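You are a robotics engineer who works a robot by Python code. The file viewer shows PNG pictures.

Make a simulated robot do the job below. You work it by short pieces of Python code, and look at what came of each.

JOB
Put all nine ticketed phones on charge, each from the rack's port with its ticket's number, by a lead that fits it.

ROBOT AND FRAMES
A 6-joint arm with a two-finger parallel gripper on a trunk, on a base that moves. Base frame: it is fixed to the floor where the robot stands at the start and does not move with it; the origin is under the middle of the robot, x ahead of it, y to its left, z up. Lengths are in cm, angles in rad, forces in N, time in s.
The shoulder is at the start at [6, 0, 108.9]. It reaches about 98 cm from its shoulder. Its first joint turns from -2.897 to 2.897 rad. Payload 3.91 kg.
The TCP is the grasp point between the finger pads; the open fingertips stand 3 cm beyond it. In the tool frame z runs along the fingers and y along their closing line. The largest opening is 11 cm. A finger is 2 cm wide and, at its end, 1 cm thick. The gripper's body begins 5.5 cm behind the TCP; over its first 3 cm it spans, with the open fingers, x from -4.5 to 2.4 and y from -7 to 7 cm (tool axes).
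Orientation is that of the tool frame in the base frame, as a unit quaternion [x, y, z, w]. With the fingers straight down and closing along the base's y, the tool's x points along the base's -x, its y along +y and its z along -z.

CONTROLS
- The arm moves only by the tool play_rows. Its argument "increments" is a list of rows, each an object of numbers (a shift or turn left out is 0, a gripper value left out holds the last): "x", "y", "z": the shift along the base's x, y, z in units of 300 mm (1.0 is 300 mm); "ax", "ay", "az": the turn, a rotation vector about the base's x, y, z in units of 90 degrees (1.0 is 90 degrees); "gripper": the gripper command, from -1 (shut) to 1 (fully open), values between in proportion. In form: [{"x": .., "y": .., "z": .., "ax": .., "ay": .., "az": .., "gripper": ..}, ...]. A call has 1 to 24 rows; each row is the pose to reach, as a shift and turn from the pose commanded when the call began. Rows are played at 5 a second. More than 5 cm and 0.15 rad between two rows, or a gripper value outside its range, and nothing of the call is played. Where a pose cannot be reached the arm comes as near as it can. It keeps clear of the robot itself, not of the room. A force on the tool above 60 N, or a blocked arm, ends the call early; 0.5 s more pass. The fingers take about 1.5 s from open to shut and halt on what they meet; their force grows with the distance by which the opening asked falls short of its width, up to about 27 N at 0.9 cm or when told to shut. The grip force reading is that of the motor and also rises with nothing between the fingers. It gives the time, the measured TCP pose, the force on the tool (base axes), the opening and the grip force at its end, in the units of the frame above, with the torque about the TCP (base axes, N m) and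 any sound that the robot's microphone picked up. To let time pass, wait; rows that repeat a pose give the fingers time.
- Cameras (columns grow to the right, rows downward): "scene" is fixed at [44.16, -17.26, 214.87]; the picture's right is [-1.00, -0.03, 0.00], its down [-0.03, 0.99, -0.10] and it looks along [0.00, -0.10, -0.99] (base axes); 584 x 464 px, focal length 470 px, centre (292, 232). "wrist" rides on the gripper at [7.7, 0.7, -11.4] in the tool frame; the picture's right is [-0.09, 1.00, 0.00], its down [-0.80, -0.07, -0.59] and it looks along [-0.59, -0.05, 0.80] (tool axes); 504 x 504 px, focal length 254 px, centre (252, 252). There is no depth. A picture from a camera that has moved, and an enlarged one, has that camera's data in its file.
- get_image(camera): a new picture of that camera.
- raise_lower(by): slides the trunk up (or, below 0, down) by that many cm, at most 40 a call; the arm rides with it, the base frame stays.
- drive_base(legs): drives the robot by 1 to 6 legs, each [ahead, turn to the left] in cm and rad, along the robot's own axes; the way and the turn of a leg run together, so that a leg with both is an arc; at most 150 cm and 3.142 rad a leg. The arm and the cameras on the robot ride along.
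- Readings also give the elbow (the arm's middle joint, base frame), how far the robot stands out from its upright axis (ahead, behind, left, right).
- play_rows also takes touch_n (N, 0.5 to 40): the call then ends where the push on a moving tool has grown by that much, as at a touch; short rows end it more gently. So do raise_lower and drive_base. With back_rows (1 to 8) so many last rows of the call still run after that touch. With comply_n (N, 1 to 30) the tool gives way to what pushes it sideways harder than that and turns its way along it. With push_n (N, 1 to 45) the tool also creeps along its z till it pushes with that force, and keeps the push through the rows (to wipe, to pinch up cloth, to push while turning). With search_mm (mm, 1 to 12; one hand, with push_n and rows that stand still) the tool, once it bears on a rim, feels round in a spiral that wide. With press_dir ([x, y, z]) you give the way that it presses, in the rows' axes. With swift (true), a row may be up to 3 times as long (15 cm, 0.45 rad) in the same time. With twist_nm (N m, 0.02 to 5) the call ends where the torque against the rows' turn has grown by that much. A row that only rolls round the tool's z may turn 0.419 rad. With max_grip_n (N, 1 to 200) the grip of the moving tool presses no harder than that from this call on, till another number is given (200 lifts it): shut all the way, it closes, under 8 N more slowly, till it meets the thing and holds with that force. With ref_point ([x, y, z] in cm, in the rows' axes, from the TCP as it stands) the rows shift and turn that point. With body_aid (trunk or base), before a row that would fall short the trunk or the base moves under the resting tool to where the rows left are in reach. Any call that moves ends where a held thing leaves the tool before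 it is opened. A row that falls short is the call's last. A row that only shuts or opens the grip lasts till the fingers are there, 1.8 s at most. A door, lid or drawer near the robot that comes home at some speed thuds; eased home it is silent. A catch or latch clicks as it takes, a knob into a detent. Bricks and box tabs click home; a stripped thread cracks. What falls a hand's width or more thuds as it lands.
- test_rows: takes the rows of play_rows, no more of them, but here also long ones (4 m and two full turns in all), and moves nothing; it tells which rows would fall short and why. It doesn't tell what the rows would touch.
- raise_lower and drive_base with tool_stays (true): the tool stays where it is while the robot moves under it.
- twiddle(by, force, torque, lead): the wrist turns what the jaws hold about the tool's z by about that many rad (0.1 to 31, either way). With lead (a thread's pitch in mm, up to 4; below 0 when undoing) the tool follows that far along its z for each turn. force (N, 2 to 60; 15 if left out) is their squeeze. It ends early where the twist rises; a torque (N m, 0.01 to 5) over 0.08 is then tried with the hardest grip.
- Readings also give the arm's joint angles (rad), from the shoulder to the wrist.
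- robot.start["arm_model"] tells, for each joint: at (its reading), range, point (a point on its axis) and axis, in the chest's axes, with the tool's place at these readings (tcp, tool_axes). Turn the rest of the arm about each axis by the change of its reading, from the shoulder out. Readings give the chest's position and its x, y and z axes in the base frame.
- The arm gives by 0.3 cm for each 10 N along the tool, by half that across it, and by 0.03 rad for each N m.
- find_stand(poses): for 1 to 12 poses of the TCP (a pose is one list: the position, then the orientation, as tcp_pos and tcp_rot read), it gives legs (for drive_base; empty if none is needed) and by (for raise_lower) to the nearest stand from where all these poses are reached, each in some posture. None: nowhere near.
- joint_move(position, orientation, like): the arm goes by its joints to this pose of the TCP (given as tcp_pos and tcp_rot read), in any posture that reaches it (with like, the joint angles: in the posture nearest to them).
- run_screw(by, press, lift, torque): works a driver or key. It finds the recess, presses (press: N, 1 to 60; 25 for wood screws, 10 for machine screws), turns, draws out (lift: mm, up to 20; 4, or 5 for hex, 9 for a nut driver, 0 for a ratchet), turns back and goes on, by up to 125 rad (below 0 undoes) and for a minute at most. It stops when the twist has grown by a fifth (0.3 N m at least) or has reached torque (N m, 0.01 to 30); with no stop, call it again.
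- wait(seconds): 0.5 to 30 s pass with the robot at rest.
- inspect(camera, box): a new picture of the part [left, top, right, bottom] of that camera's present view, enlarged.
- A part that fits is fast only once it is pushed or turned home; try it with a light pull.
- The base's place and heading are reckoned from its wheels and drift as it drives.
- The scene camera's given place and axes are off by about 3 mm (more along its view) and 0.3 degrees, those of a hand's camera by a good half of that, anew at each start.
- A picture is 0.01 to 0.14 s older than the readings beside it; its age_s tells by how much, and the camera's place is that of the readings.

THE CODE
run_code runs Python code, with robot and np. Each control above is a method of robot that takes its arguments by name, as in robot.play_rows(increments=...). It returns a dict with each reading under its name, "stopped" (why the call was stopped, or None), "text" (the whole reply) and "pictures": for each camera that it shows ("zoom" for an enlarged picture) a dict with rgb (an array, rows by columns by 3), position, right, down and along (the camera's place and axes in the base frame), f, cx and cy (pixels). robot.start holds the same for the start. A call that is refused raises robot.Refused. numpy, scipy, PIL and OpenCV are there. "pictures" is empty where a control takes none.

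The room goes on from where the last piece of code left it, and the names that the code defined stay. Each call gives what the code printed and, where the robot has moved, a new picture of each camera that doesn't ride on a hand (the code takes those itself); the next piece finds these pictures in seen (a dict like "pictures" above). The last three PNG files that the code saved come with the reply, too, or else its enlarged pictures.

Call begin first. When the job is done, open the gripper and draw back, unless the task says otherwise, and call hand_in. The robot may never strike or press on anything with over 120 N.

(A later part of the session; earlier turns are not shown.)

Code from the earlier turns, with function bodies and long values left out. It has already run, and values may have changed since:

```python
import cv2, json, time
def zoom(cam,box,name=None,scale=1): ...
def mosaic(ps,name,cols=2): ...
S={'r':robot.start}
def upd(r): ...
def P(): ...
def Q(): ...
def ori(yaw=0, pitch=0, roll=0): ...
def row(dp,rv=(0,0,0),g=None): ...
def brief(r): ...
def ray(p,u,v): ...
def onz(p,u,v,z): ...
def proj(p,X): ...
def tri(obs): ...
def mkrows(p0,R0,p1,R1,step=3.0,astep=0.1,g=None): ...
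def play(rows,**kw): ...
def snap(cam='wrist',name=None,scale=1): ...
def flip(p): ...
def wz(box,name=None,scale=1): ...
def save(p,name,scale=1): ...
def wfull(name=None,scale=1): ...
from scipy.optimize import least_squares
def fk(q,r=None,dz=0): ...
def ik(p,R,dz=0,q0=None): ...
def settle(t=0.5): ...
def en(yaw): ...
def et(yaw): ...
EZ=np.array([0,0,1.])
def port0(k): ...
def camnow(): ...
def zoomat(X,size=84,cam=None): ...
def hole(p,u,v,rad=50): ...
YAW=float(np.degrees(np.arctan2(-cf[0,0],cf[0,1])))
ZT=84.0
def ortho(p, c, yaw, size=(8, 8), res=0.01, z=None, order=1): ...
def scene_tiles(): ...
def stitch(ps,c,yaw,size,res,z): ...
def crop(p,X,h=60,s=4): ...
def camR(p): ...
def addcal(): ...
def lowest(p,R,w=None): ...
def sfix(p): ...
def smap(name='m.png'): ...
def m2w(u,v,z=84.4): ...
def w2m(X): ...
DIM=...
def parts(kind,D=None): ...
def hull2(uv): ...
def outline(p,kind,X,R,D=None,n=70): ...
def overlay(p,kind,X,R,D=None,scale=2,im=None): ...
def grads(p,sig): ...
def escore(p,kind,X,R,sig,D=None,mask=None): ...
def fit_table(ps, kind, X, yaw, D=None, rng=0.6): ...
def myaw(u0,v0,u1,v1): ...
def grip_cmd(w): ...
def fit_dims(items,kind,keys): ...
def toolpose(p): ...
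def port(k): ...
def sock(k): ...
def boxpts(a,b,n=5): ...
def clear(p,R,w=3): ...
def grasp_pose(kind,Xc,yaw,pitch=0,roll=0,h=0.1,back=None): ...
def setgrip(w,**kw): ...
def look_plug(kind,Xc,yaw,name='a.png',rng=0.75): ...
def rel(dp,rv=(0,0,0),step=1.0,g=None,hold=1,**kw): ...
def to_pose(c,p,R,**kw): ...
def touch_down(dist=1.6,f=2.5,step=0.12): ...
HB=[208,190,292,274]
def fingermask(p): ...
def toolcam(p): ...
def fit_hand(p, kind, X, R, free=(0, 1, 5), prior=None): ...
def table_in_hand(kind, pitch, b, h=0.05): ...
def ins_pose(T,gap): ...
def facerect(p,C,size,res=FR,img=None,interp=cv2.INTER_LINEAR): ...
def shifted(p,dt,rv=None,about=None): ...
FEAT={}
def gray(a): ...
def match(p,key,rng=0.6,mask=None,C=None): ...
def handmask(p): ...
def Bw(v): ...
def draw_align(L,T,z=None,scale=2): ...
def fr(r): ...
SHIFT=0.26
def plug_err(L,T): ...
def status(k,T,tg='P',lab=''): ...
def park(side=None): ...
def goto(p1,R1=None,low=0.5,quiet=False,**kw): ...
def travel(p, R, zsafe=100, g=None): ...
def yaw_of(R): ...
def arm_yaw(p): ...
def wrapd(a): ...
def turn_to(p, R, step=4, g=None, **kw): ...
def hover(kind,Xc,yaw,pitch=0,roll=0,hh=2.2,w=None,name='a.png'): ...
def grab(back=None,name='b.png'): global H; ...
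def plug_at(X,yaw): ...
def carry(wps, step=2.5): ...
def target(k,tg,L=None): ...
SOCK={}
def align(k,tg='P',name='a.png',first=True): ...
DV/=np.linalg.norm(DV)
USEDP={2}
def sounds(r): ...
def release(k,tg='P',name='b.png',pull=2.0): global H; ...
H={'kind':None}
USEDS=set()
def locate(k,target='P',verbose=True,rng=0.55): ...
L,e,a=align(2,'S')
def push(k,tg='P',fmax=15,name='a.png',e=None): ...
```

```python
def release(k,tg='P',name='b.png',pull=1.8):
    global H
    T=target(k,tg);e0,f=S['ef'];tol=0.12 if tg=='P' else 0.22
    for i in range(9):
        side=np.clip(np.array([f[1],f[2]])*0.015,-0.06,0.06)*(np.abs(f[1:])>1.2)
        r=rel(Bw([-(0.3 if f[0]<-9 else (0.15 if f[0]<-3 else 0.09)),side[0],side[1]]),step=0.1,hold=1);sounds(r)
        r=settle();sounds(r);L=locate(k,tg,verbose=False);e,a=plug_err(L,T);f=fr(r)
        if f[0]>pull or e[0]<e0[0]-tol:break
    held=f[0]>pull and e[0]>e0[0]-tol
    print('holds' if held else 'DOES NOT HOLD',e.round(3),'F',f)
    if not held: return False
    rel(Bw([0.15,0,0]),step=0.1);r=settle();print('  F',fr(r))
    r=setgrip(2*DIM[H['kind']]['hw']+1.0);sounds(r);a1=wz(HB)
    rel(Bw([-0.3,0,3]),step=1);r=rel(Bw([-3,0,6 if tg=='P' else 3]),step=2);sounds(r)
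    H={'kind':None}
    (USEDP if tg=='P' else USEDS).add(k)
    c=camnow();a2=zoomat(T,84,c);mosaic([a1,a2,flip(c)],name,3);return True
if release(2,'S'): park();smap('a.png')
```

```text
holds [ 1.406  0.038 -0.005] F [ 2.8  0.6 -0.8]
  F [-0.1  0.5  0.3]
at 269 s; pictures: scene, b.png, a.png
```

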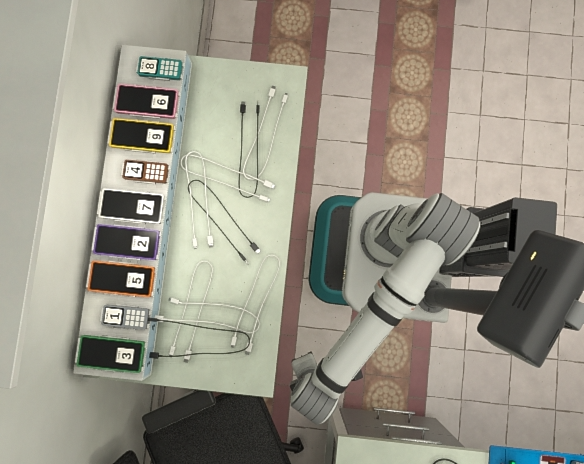

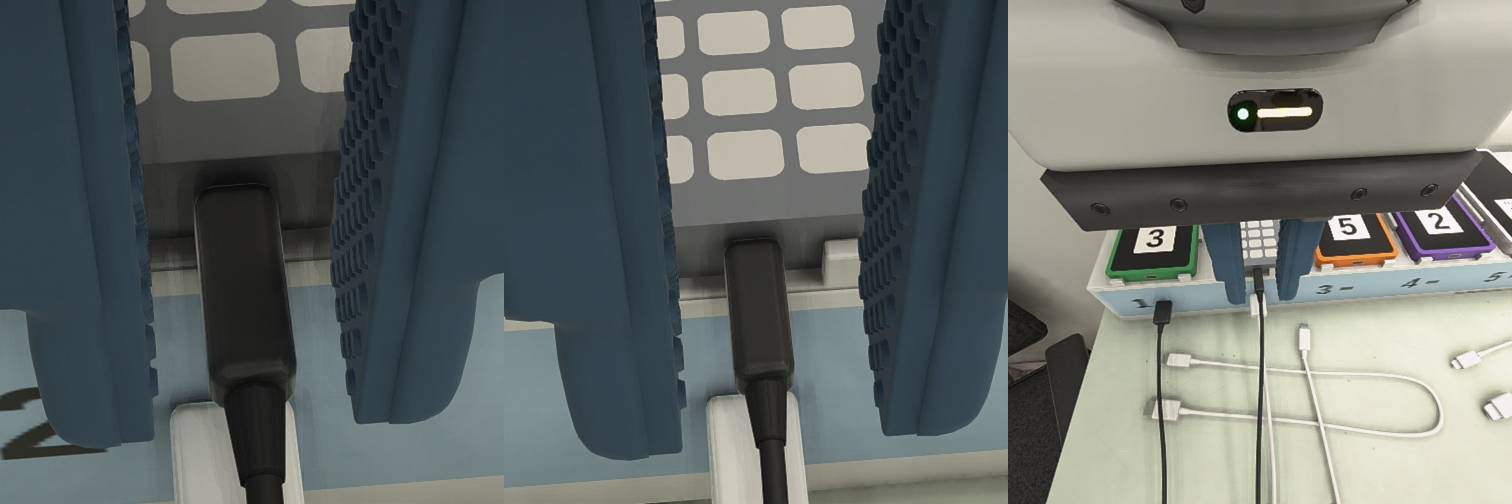

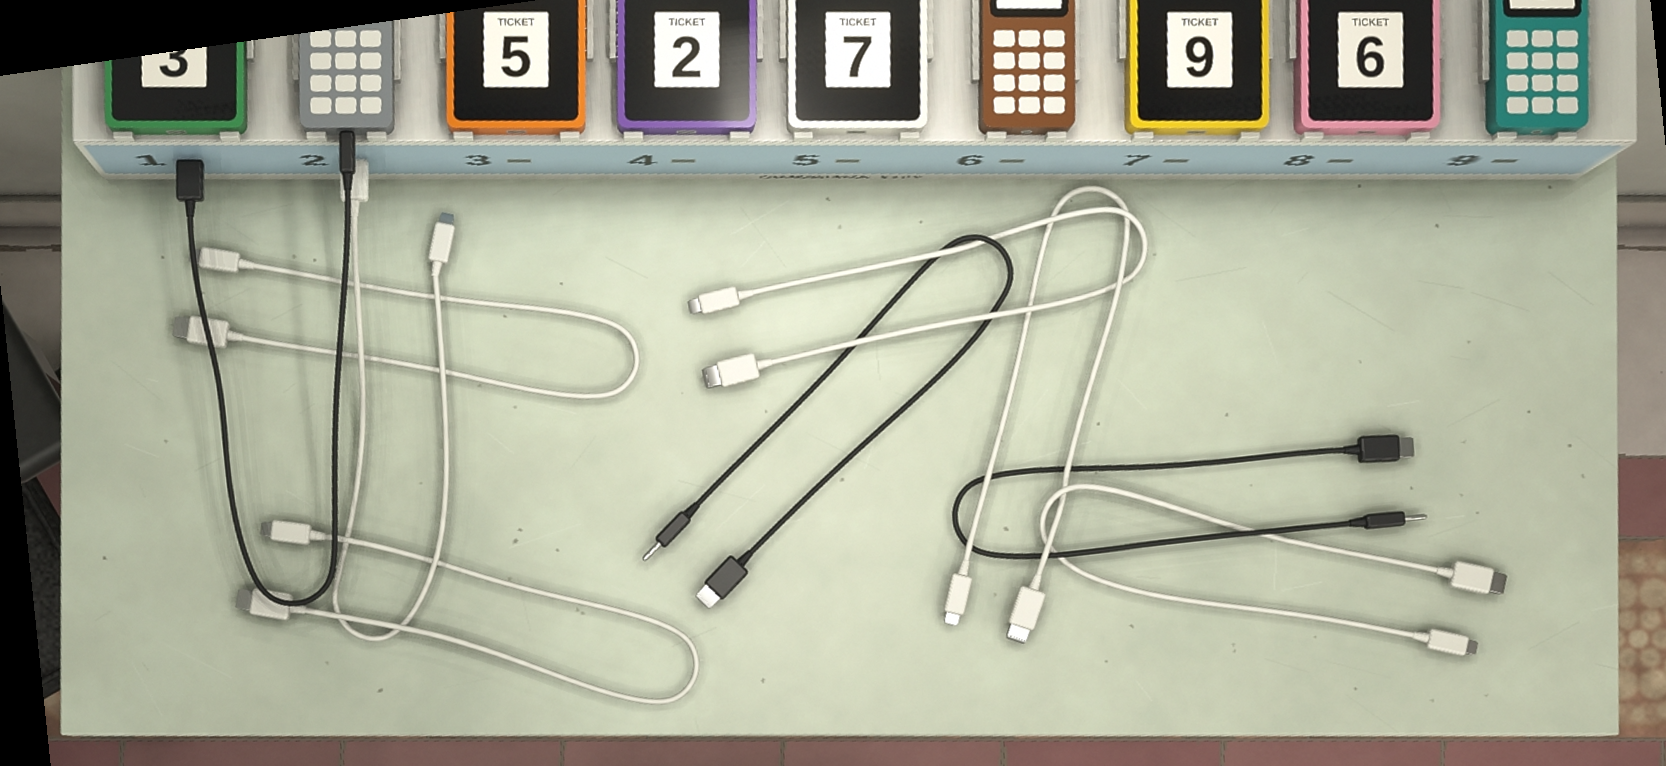

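```python
def hover_cable(u,v,yaw,w=1.8,hh=2.0,name='a.png',pitch=0):
    R=ori(yaw,pitch);X=m2w(u,v,ZT);p=X-R.apply([0,0,3.0]);p[2]+=ZT+0.1-lowest(p,R,1)
    print('clear',clear(p,R))
    travel(p+EZ*hh,R,g=grip_cmd(w));settle()
    c=camnow();z=zoomat(X+EZ*0.2,84,c);im=z['rgb'].copy()
    for s in(-1,1):
        q=np.array([X+en(yaw)*a+et(yaw)*s*b for a,b in((-1,w/2),(1,w/2),(1,w/2+1),(-1,w/2+1))])
        cv2.polylines(im,[np.round(proj(z,q)).astype(np.int32)],True,(255,0,0),1)
    mosaic([im,flip(c)],name);S['hc']=dict(p=p,R=R,c=c)
def grab_cable(name='b.png'):
    h=S['hc']
    r=to_pose(h['c'],h['p']+EZ*0.75,h['R'],touch_n=4)
    if r['stopped']: print('touched early',brief(r));return False
    r=touch_down();print('dz',round(P()[2]-h['p'][2],2));rel([0,0,0.04]);h0=wz(HB)
    setgrip(0);r=settle();print('grip',brief(r));h1=wz(HB)
    r=rel([0,0,1.5]);print(brief(r));mosaic([h0,h1,wfull()],name,3);return True
hover_cable(635,358,YAW)
grab_cable()
```

```text
clear (6.41, 9.91)
touch t=277.0 p=[69.57, -21.16, 87.08] F=[-1.5, 0.6, 1.4] T=[0.0, -0.02, -0.01] w=1.81 gf=0.0 stop=stopped in row 9: the force on the tool changed by as much as was asked; the commanded pose now lies on the row's line, as far along as the tool got
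dz -0.02
grip t=278.8 p=[69.5, -21.19, 87.09] F=[0.7, 0.5, 0.4] T=[0.02, 0.03, 0.0] w=0.26 gf=26.8 stop=None
t=279.6 p=[69.57, -21.21, 88.5] F=[0.2, -0.4, 0.7] T=[0.0, 0.0, 0.0] w=0.26 gf=27.3 stop=None
at 280 s; pictures: scene, a.png, b.png
```

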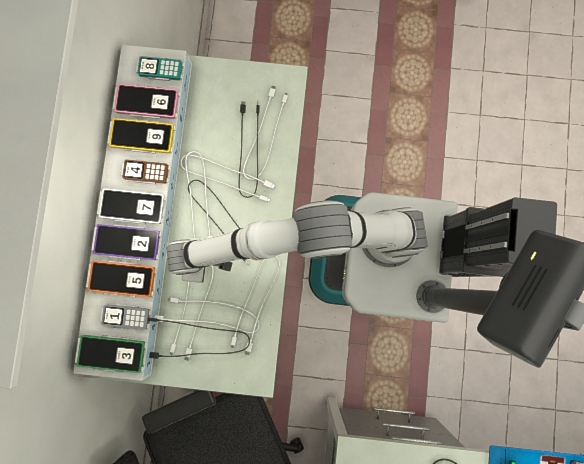

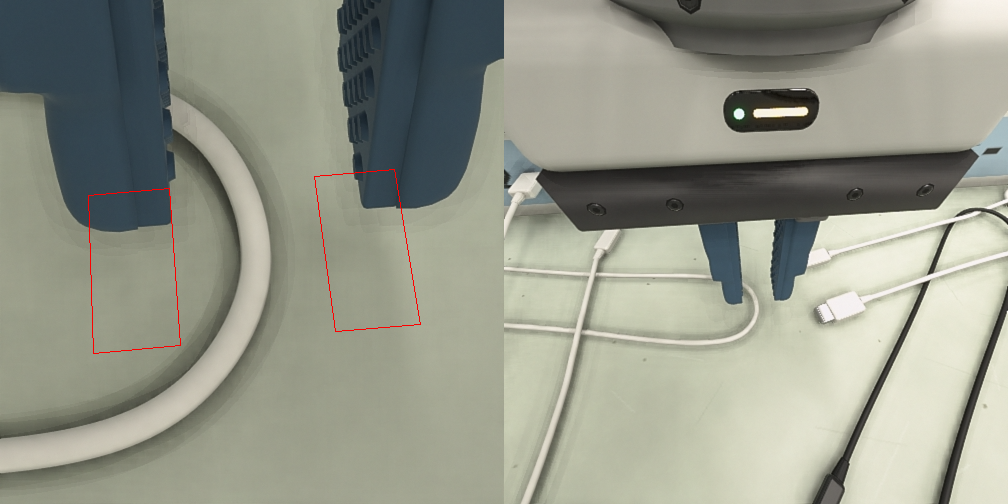

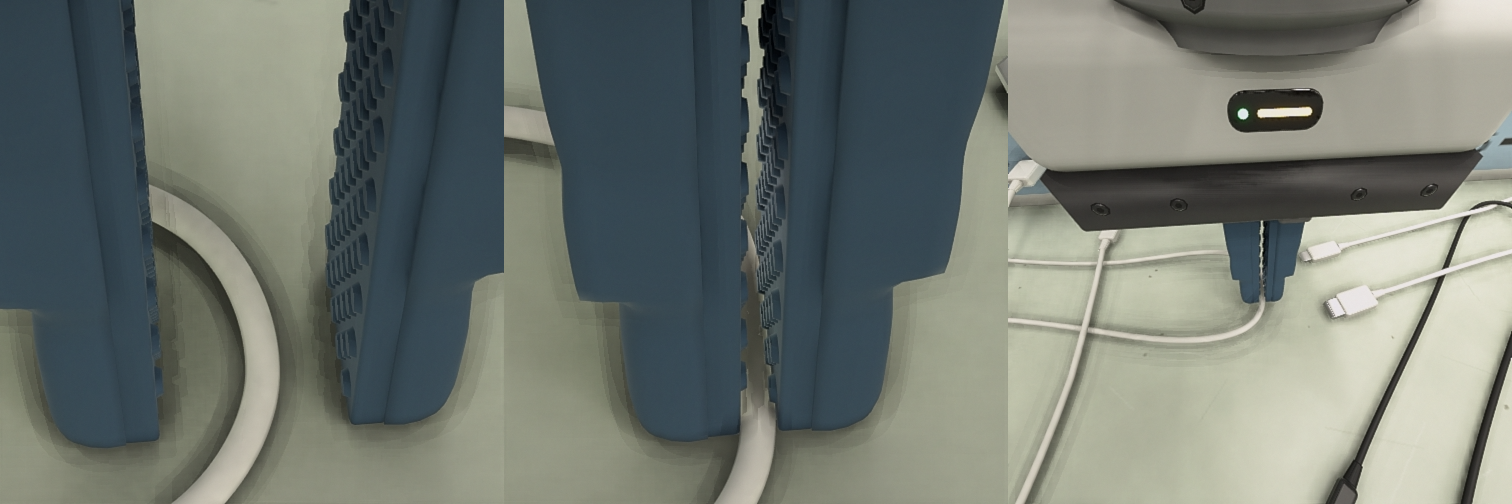

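```python
def tipto(u,v,h,yaw,step=1.5,**kw):
    R=ori(yaw,0);p=m2w(u,v,ZT+h)-R.apply([0,0,3.0]);r=turn_to(p,R,step=step,**kw);print('  tip',(u,v,h,yaw),r['force'],r['grip_width'],r['stopped'] or '');sounds(r);return r
tipto(700,415,2.5,YAW-20,touch_n=4)
tipto(800,470,2.5,YAW-25,touch_n=4)
smap('a.png');wfull('b.png');
```

```text
tip (700, 415, 2.5, -24.24359977386016) [-0.3, 0.4, 0.1] 0.26 
  tip (800, 470, 2.5, -29.24359977386016) [0.1, -0.3, 0.2] 0.26
at 285 s; pictures: scene, a.png, b.png
```

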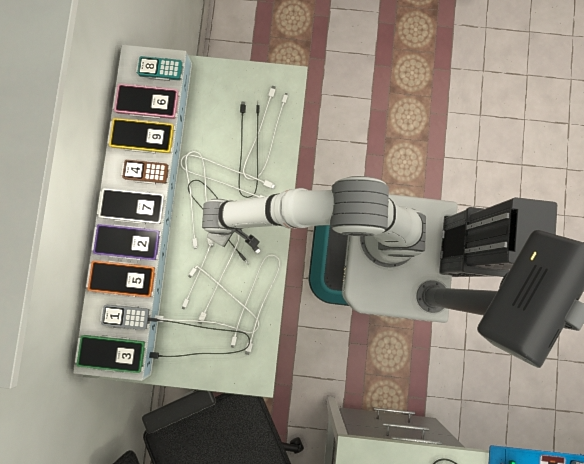

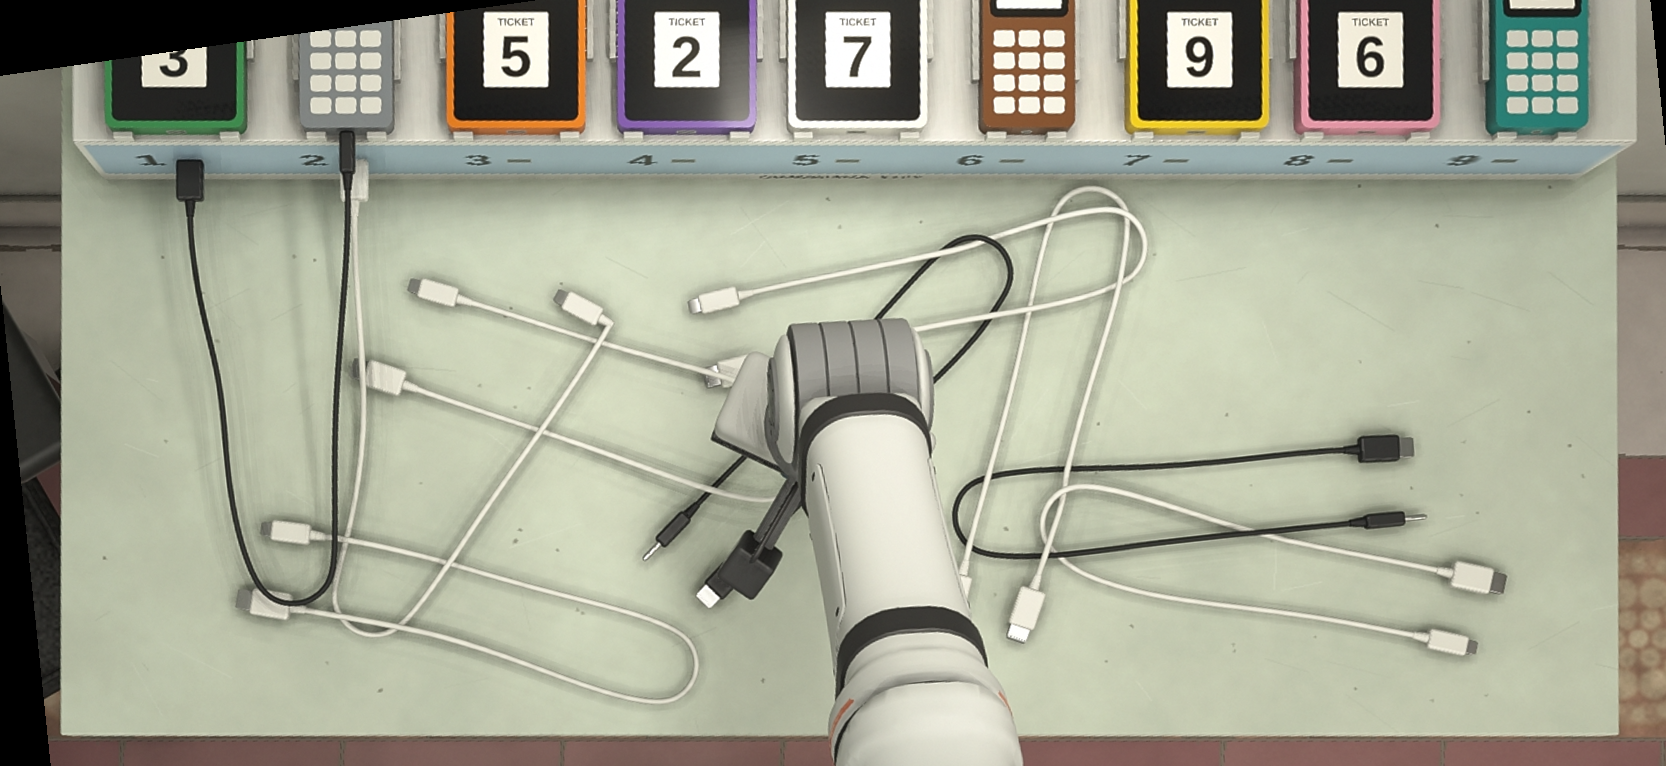

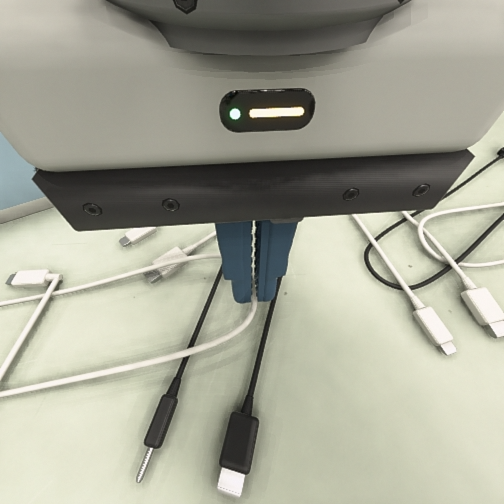

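```python
tipto(905,505,2.5,YAW-22,touch_n=4)
def put_cable(u,v,yaw,w=1.6):
    tipto(u,v,0.9,yaw,step=0.8,touch_n=3)
    r=setgrip(w);sounds(r);r=rel([0,0,5],step=1.5);sounds(r)
put_cable(905,505,YAW-22)
park();smap('a.png');
```

```text
tip (905, 505, 2.5, -26.24359977386016) [0.0, -0.4, -0.3] 0.26 
  tip (905, 505, 0.9, -26.24359977386016) [-0.2, 0.4, -0.2] 0.26
at 295 s; pictures: scene, a.png
```

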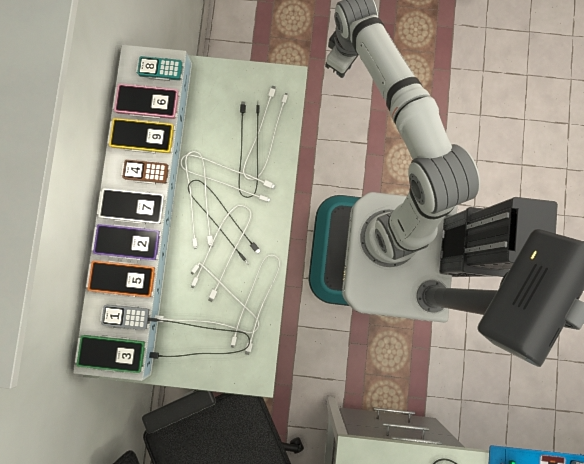

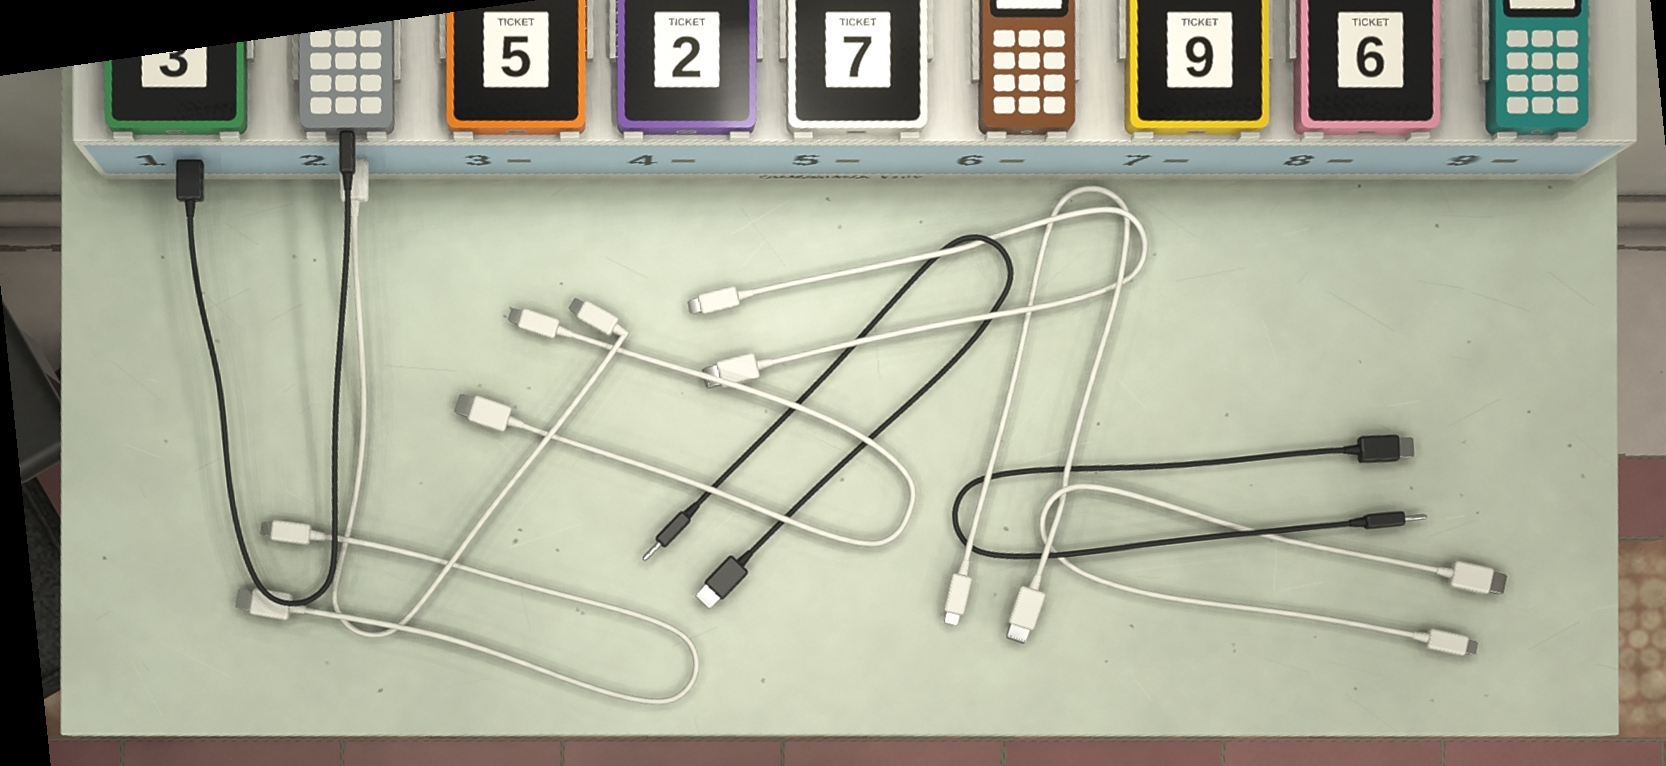

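```python
yc=myaw(548,435,623,338);print(yc)
hover_cable(585,387,yc,w=1.6)
grab_cable()
```

```text
-41.95464745025002
clear (4.38, 10.33)
touch t=304.0 p=[67.86, -18.29, 87.0] F=[-0.6, -0.4, 0.8] T=[-0.02, -0.01, 0.01] w=1.63 gf=0.1 stop=stopped in row 9: the force on the tool changed by as much as was asked; the commanded pose now lies on the row's line, as far along as the tool got
dz -0.1
grip t=305.9 p=[67.75, -18.3, 86.93] F=[-1.1, 0.8, 0.3] T=[0.04, -0.01, -0.01] w=0.22 gf=26.9 stop=None
t=306.7 p=[67.87, -18.3, 88.59] F=[0.3, 0.4, 0.2] T=[-0.01, 0.01, 0.03] w=0.22 gf=27.3 stop=None
at 307 s; pictures: scene, a.png, b.png
```

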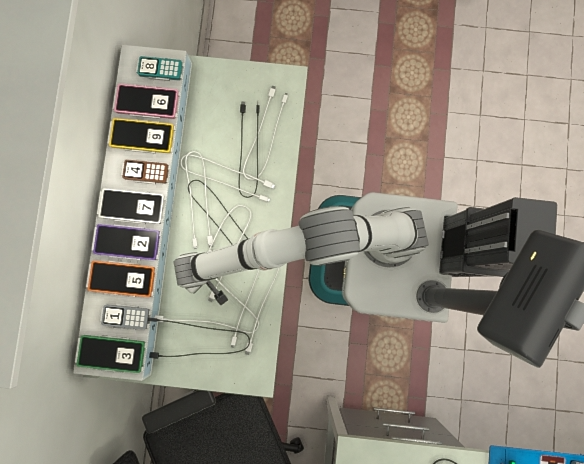

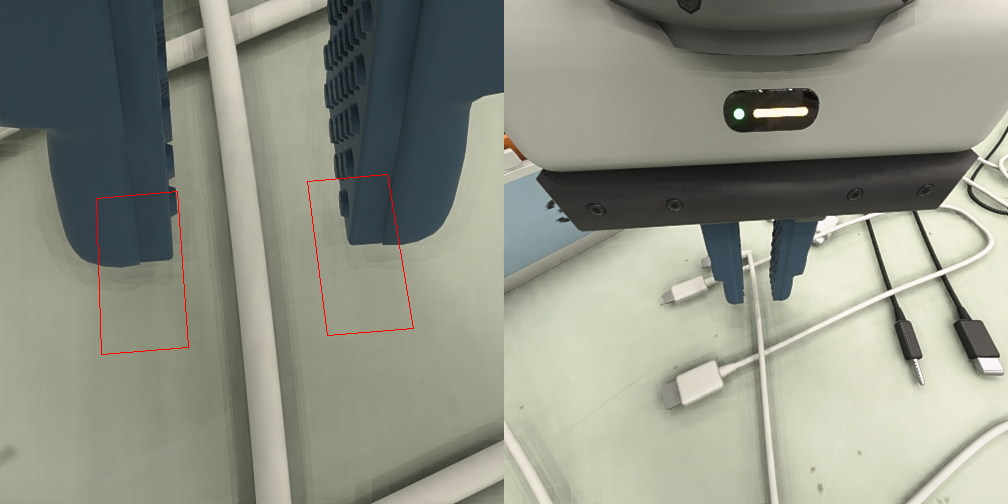

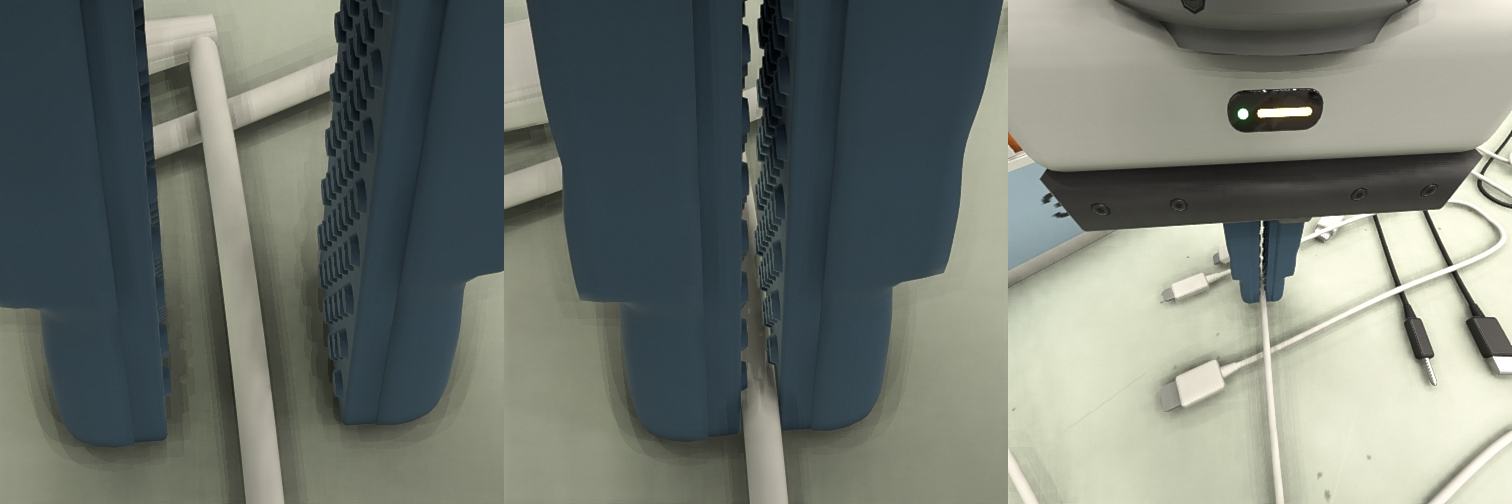

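```python
tipto(580,385,5.5,yc+3)
tipto(440,325,5.0,YAW-3)
a=wfull()
tipto(437,328,3.2,YAW-3)
tipto(432,372,1.3,YAW-3,step=0.8)
b=wfull();mosaic([a,b],'b.png')
put_cable(432,375,YAW-3)
park();smap('a.png');
```

```text
tip (580, 385, 5.5, np.float64(-38.95464745025002)) [-0.4, 0.3, 0.2] 0.22 
  tip (440, 325, 5.0, -7.2435997738601605) [-0.2, -0.3, -0.3] 0.23 
  tip (437, 328, 3.2, -7.2435997738601605) [0.2, -0.4, -0.8] 0.23 
  tip (432, 372, 1.3, -7.2435997738601605) [0.0, -0.3, 0.1] 0.22 
  tip (432, 375, 0.9, -7.2435997738601605) [0.7, 0.3, 0.1] 0.22
at 319 s; pictures: scene, b.png, a.png
```

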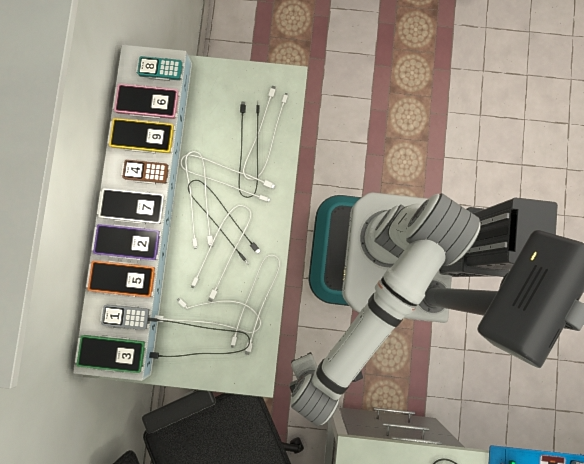

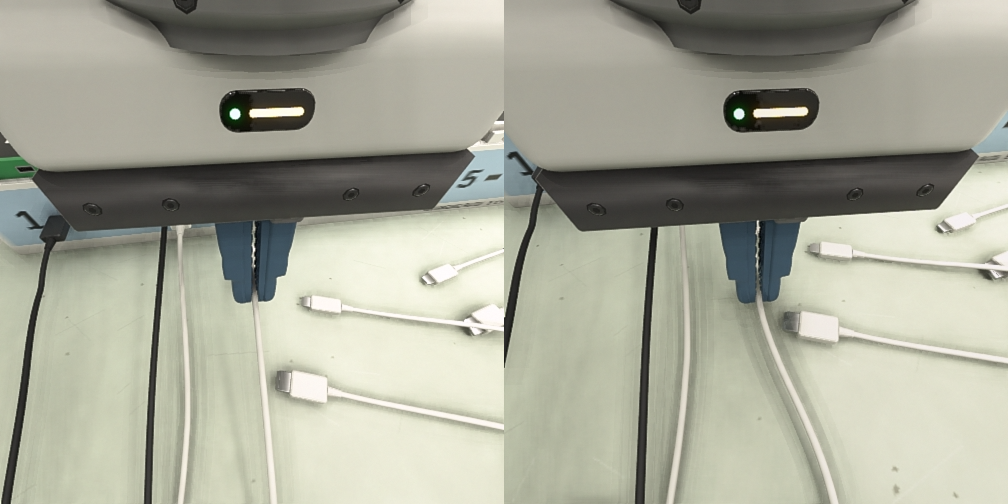

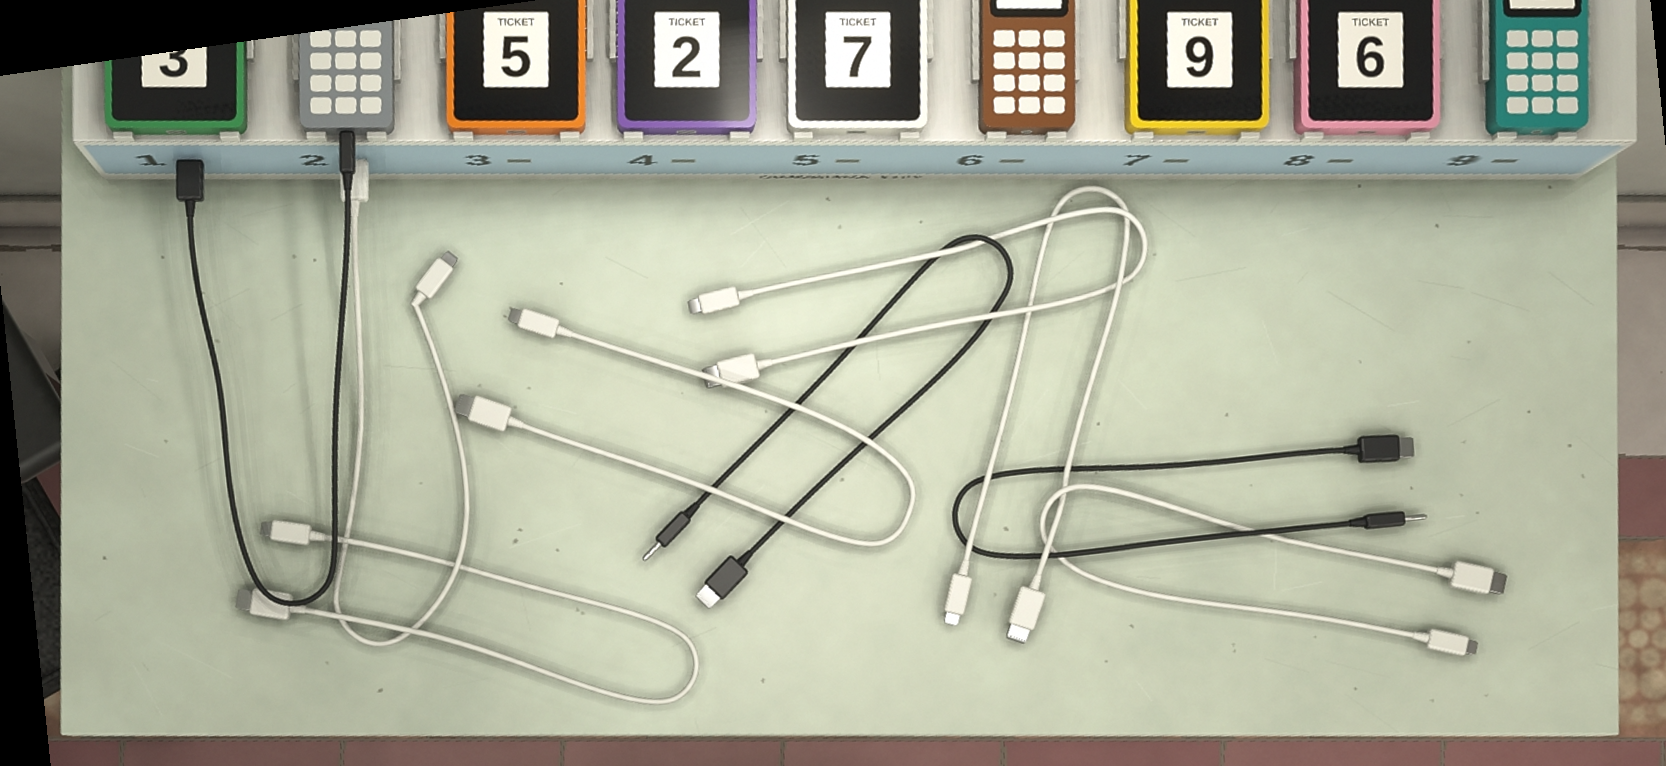

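```python
hover('C',m2w(535,323),myaw(557,330,510,314))
grab(back=1.3)
```

```text
clear (0.79, 6.18) j7 53
fit [ 72.02 -15.59  84.31] 67.7 score 3.88 shift [ 0.11 -0.15]
touch t=326.4 p=[71.99, -15.75, 87.02] F=[1.6, 0.4, 1.1] T=[-0.02, 0.04, -0.01] w=2.55 gf=0.2 stop=stopped in row 10: the force on the tool changed by as much as was asked; the commanded pose now lies on the row's line, as far along as the tool got
grip t=328.3 p=[71.9, -15.63, 87.08] F=[0.6, 0.3, 0.6] T=[0.01, 0.01, 0.01] w=1.12 gf=27.0 stop=None
in hand [-1.4   -0.051  2.74 ] [ 0.078  0.034 -0.002] [ 0.022 -0.001] 4.44 3.53
at 329 s; pictures: scene, a.png, b.png
```

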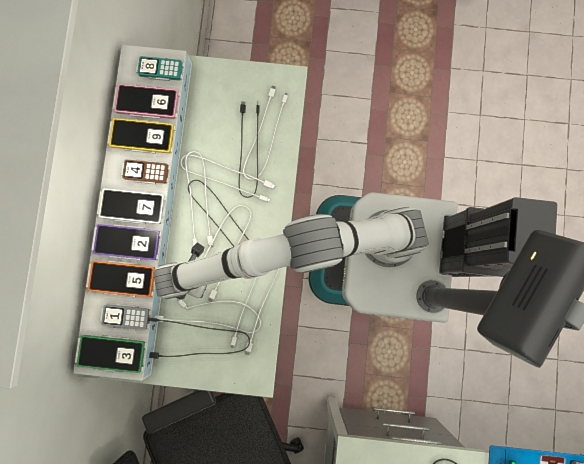

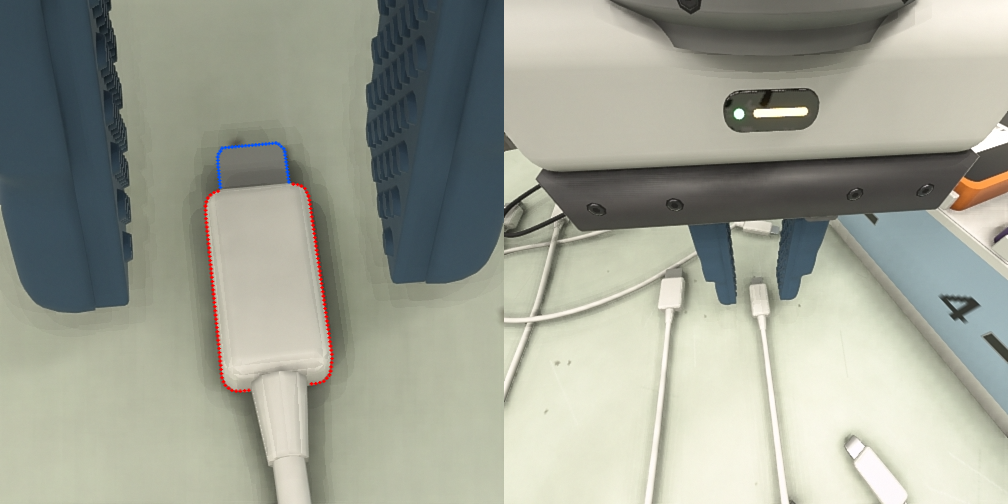

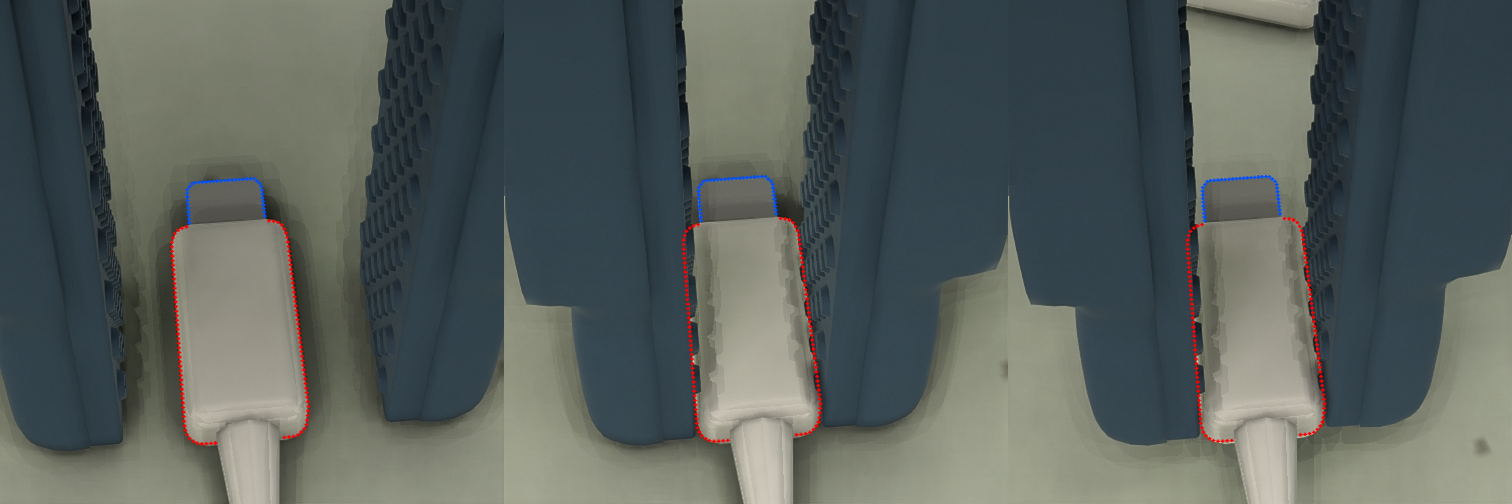

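```python
carry([(510,315,11,60),(400,290,12.5,25),(210,260,12,YAW)])
L,e,a=align(1,'S')
smap('b.png');
```

```text
at (510, 315, 11, 60) F [0.0, -0.2, -0.8] w 1.12 
  at (400, 290, 12.5, 25) F [0.5, -0.9, -0.7] w 1.12 
  at (210, 260, 12, -4.2435997738601605) F [0.2, -0.3, 0.1] w 1.12 
 feats [('S1', 0.79), ('D2', 0.99), ('D3', 0.99), ('P3', 0.99)] res [ 0.5 -0.6 -0.9  0.7  0.8  0.   0.2 -0.5] corr [-0.02 -0.    0.09] [ 0.01  0.03 -0.12]
   [-1.321 -0.016 -0.097] [-0.38 -0.07 -0.38] F [0.3 0.3 0. ] 4
   [-0.54  -0.026  0.076] [-0.12 -0.05 -0.25] F [-0.2 -0.4 -0. ] 5
   [-0.385  0.068  0.015] [-0.33 -0.2  -0.29] F [-0.1 -0.2  0. ] 4
   [-0.351 -0.026 -0.015] [-0.31 -0.1  -0.29] F [-0.4  0.1  0. ] 4
at 340 s; pictures: scene, a.png, b.png
```

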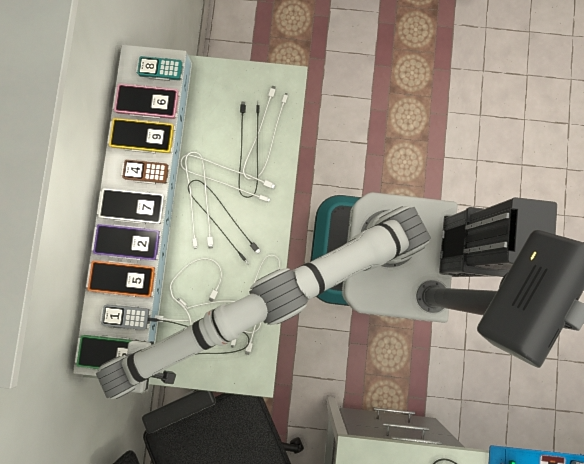

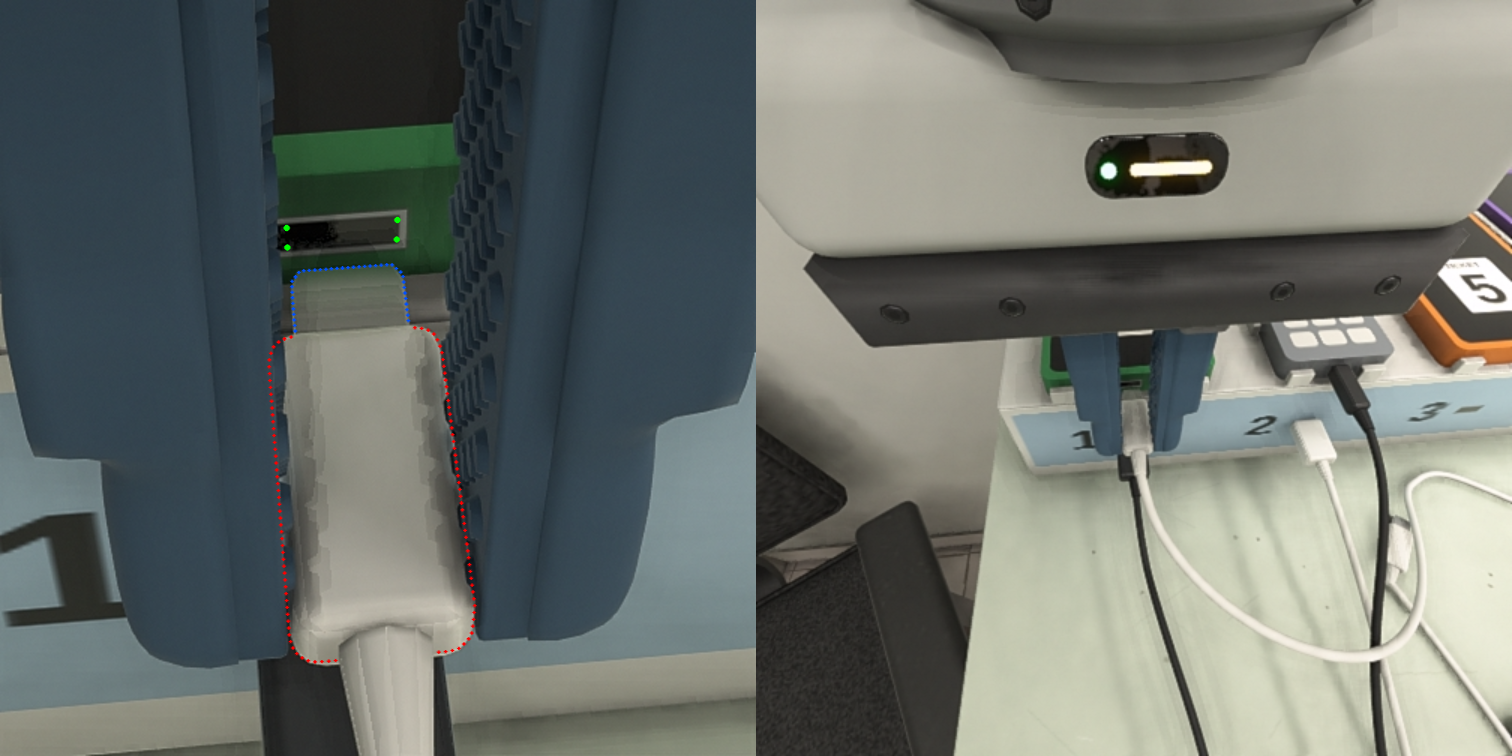

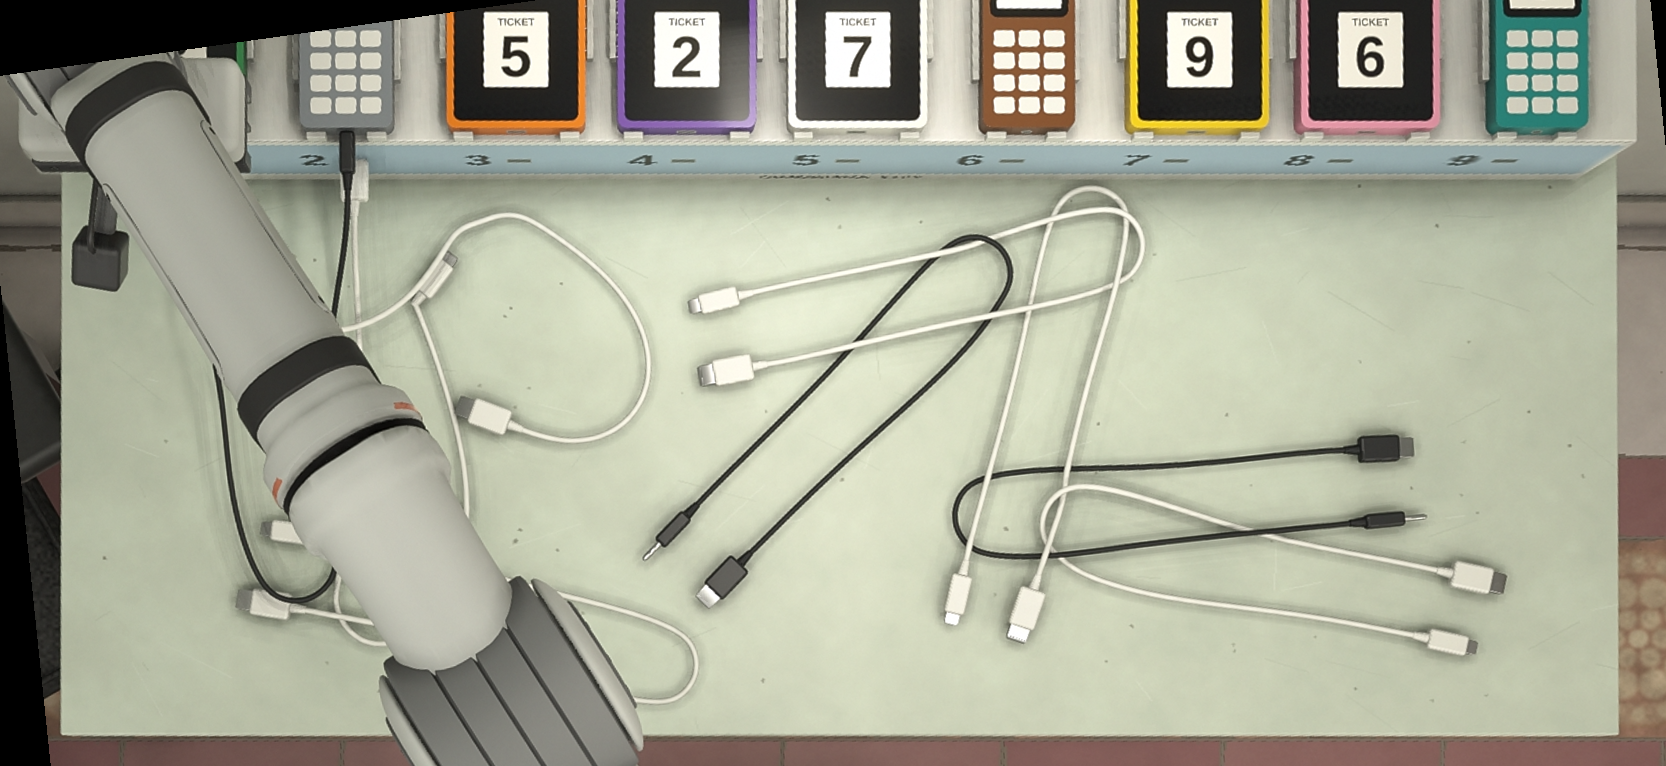

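```python
USEDS.add(1)
if push(1,'S',fmax=13,e=e):
    if release(1,'S'): park();smap('c.png')
```

```text
push [0.14  0.048 0.007] [-0.25  0.2  -0.22] F [-3.   0.2  1.2] 4
 push [ 0.289  0.064 -0.019] [-0.31  0.35 -0.17] F [-7.   0.3  1. ] 4
   >> heard: snap
 push [ 0.582  0.047 -0.011] [-0.41  0.51 -0.23] F [-7.9 -1.8  0.6] 4
 push [ 0.731  0.03  -0.011] [-0.32  0.78 -0.13] F [-10.8   0.4  -1. ] 4
 push [ 0.737  0.033 -0.018] [-0.41  1.09 -0.13] F [-15.9  -1.   -1. ] 4
home 0.74
holds [ 0.698  0.014 -0.015] F [1.9 0.1 1.3]
  F [-2.7 -0.2  1. ]
at 361 s; pictures: scene, a.png, b.png, c.png
```

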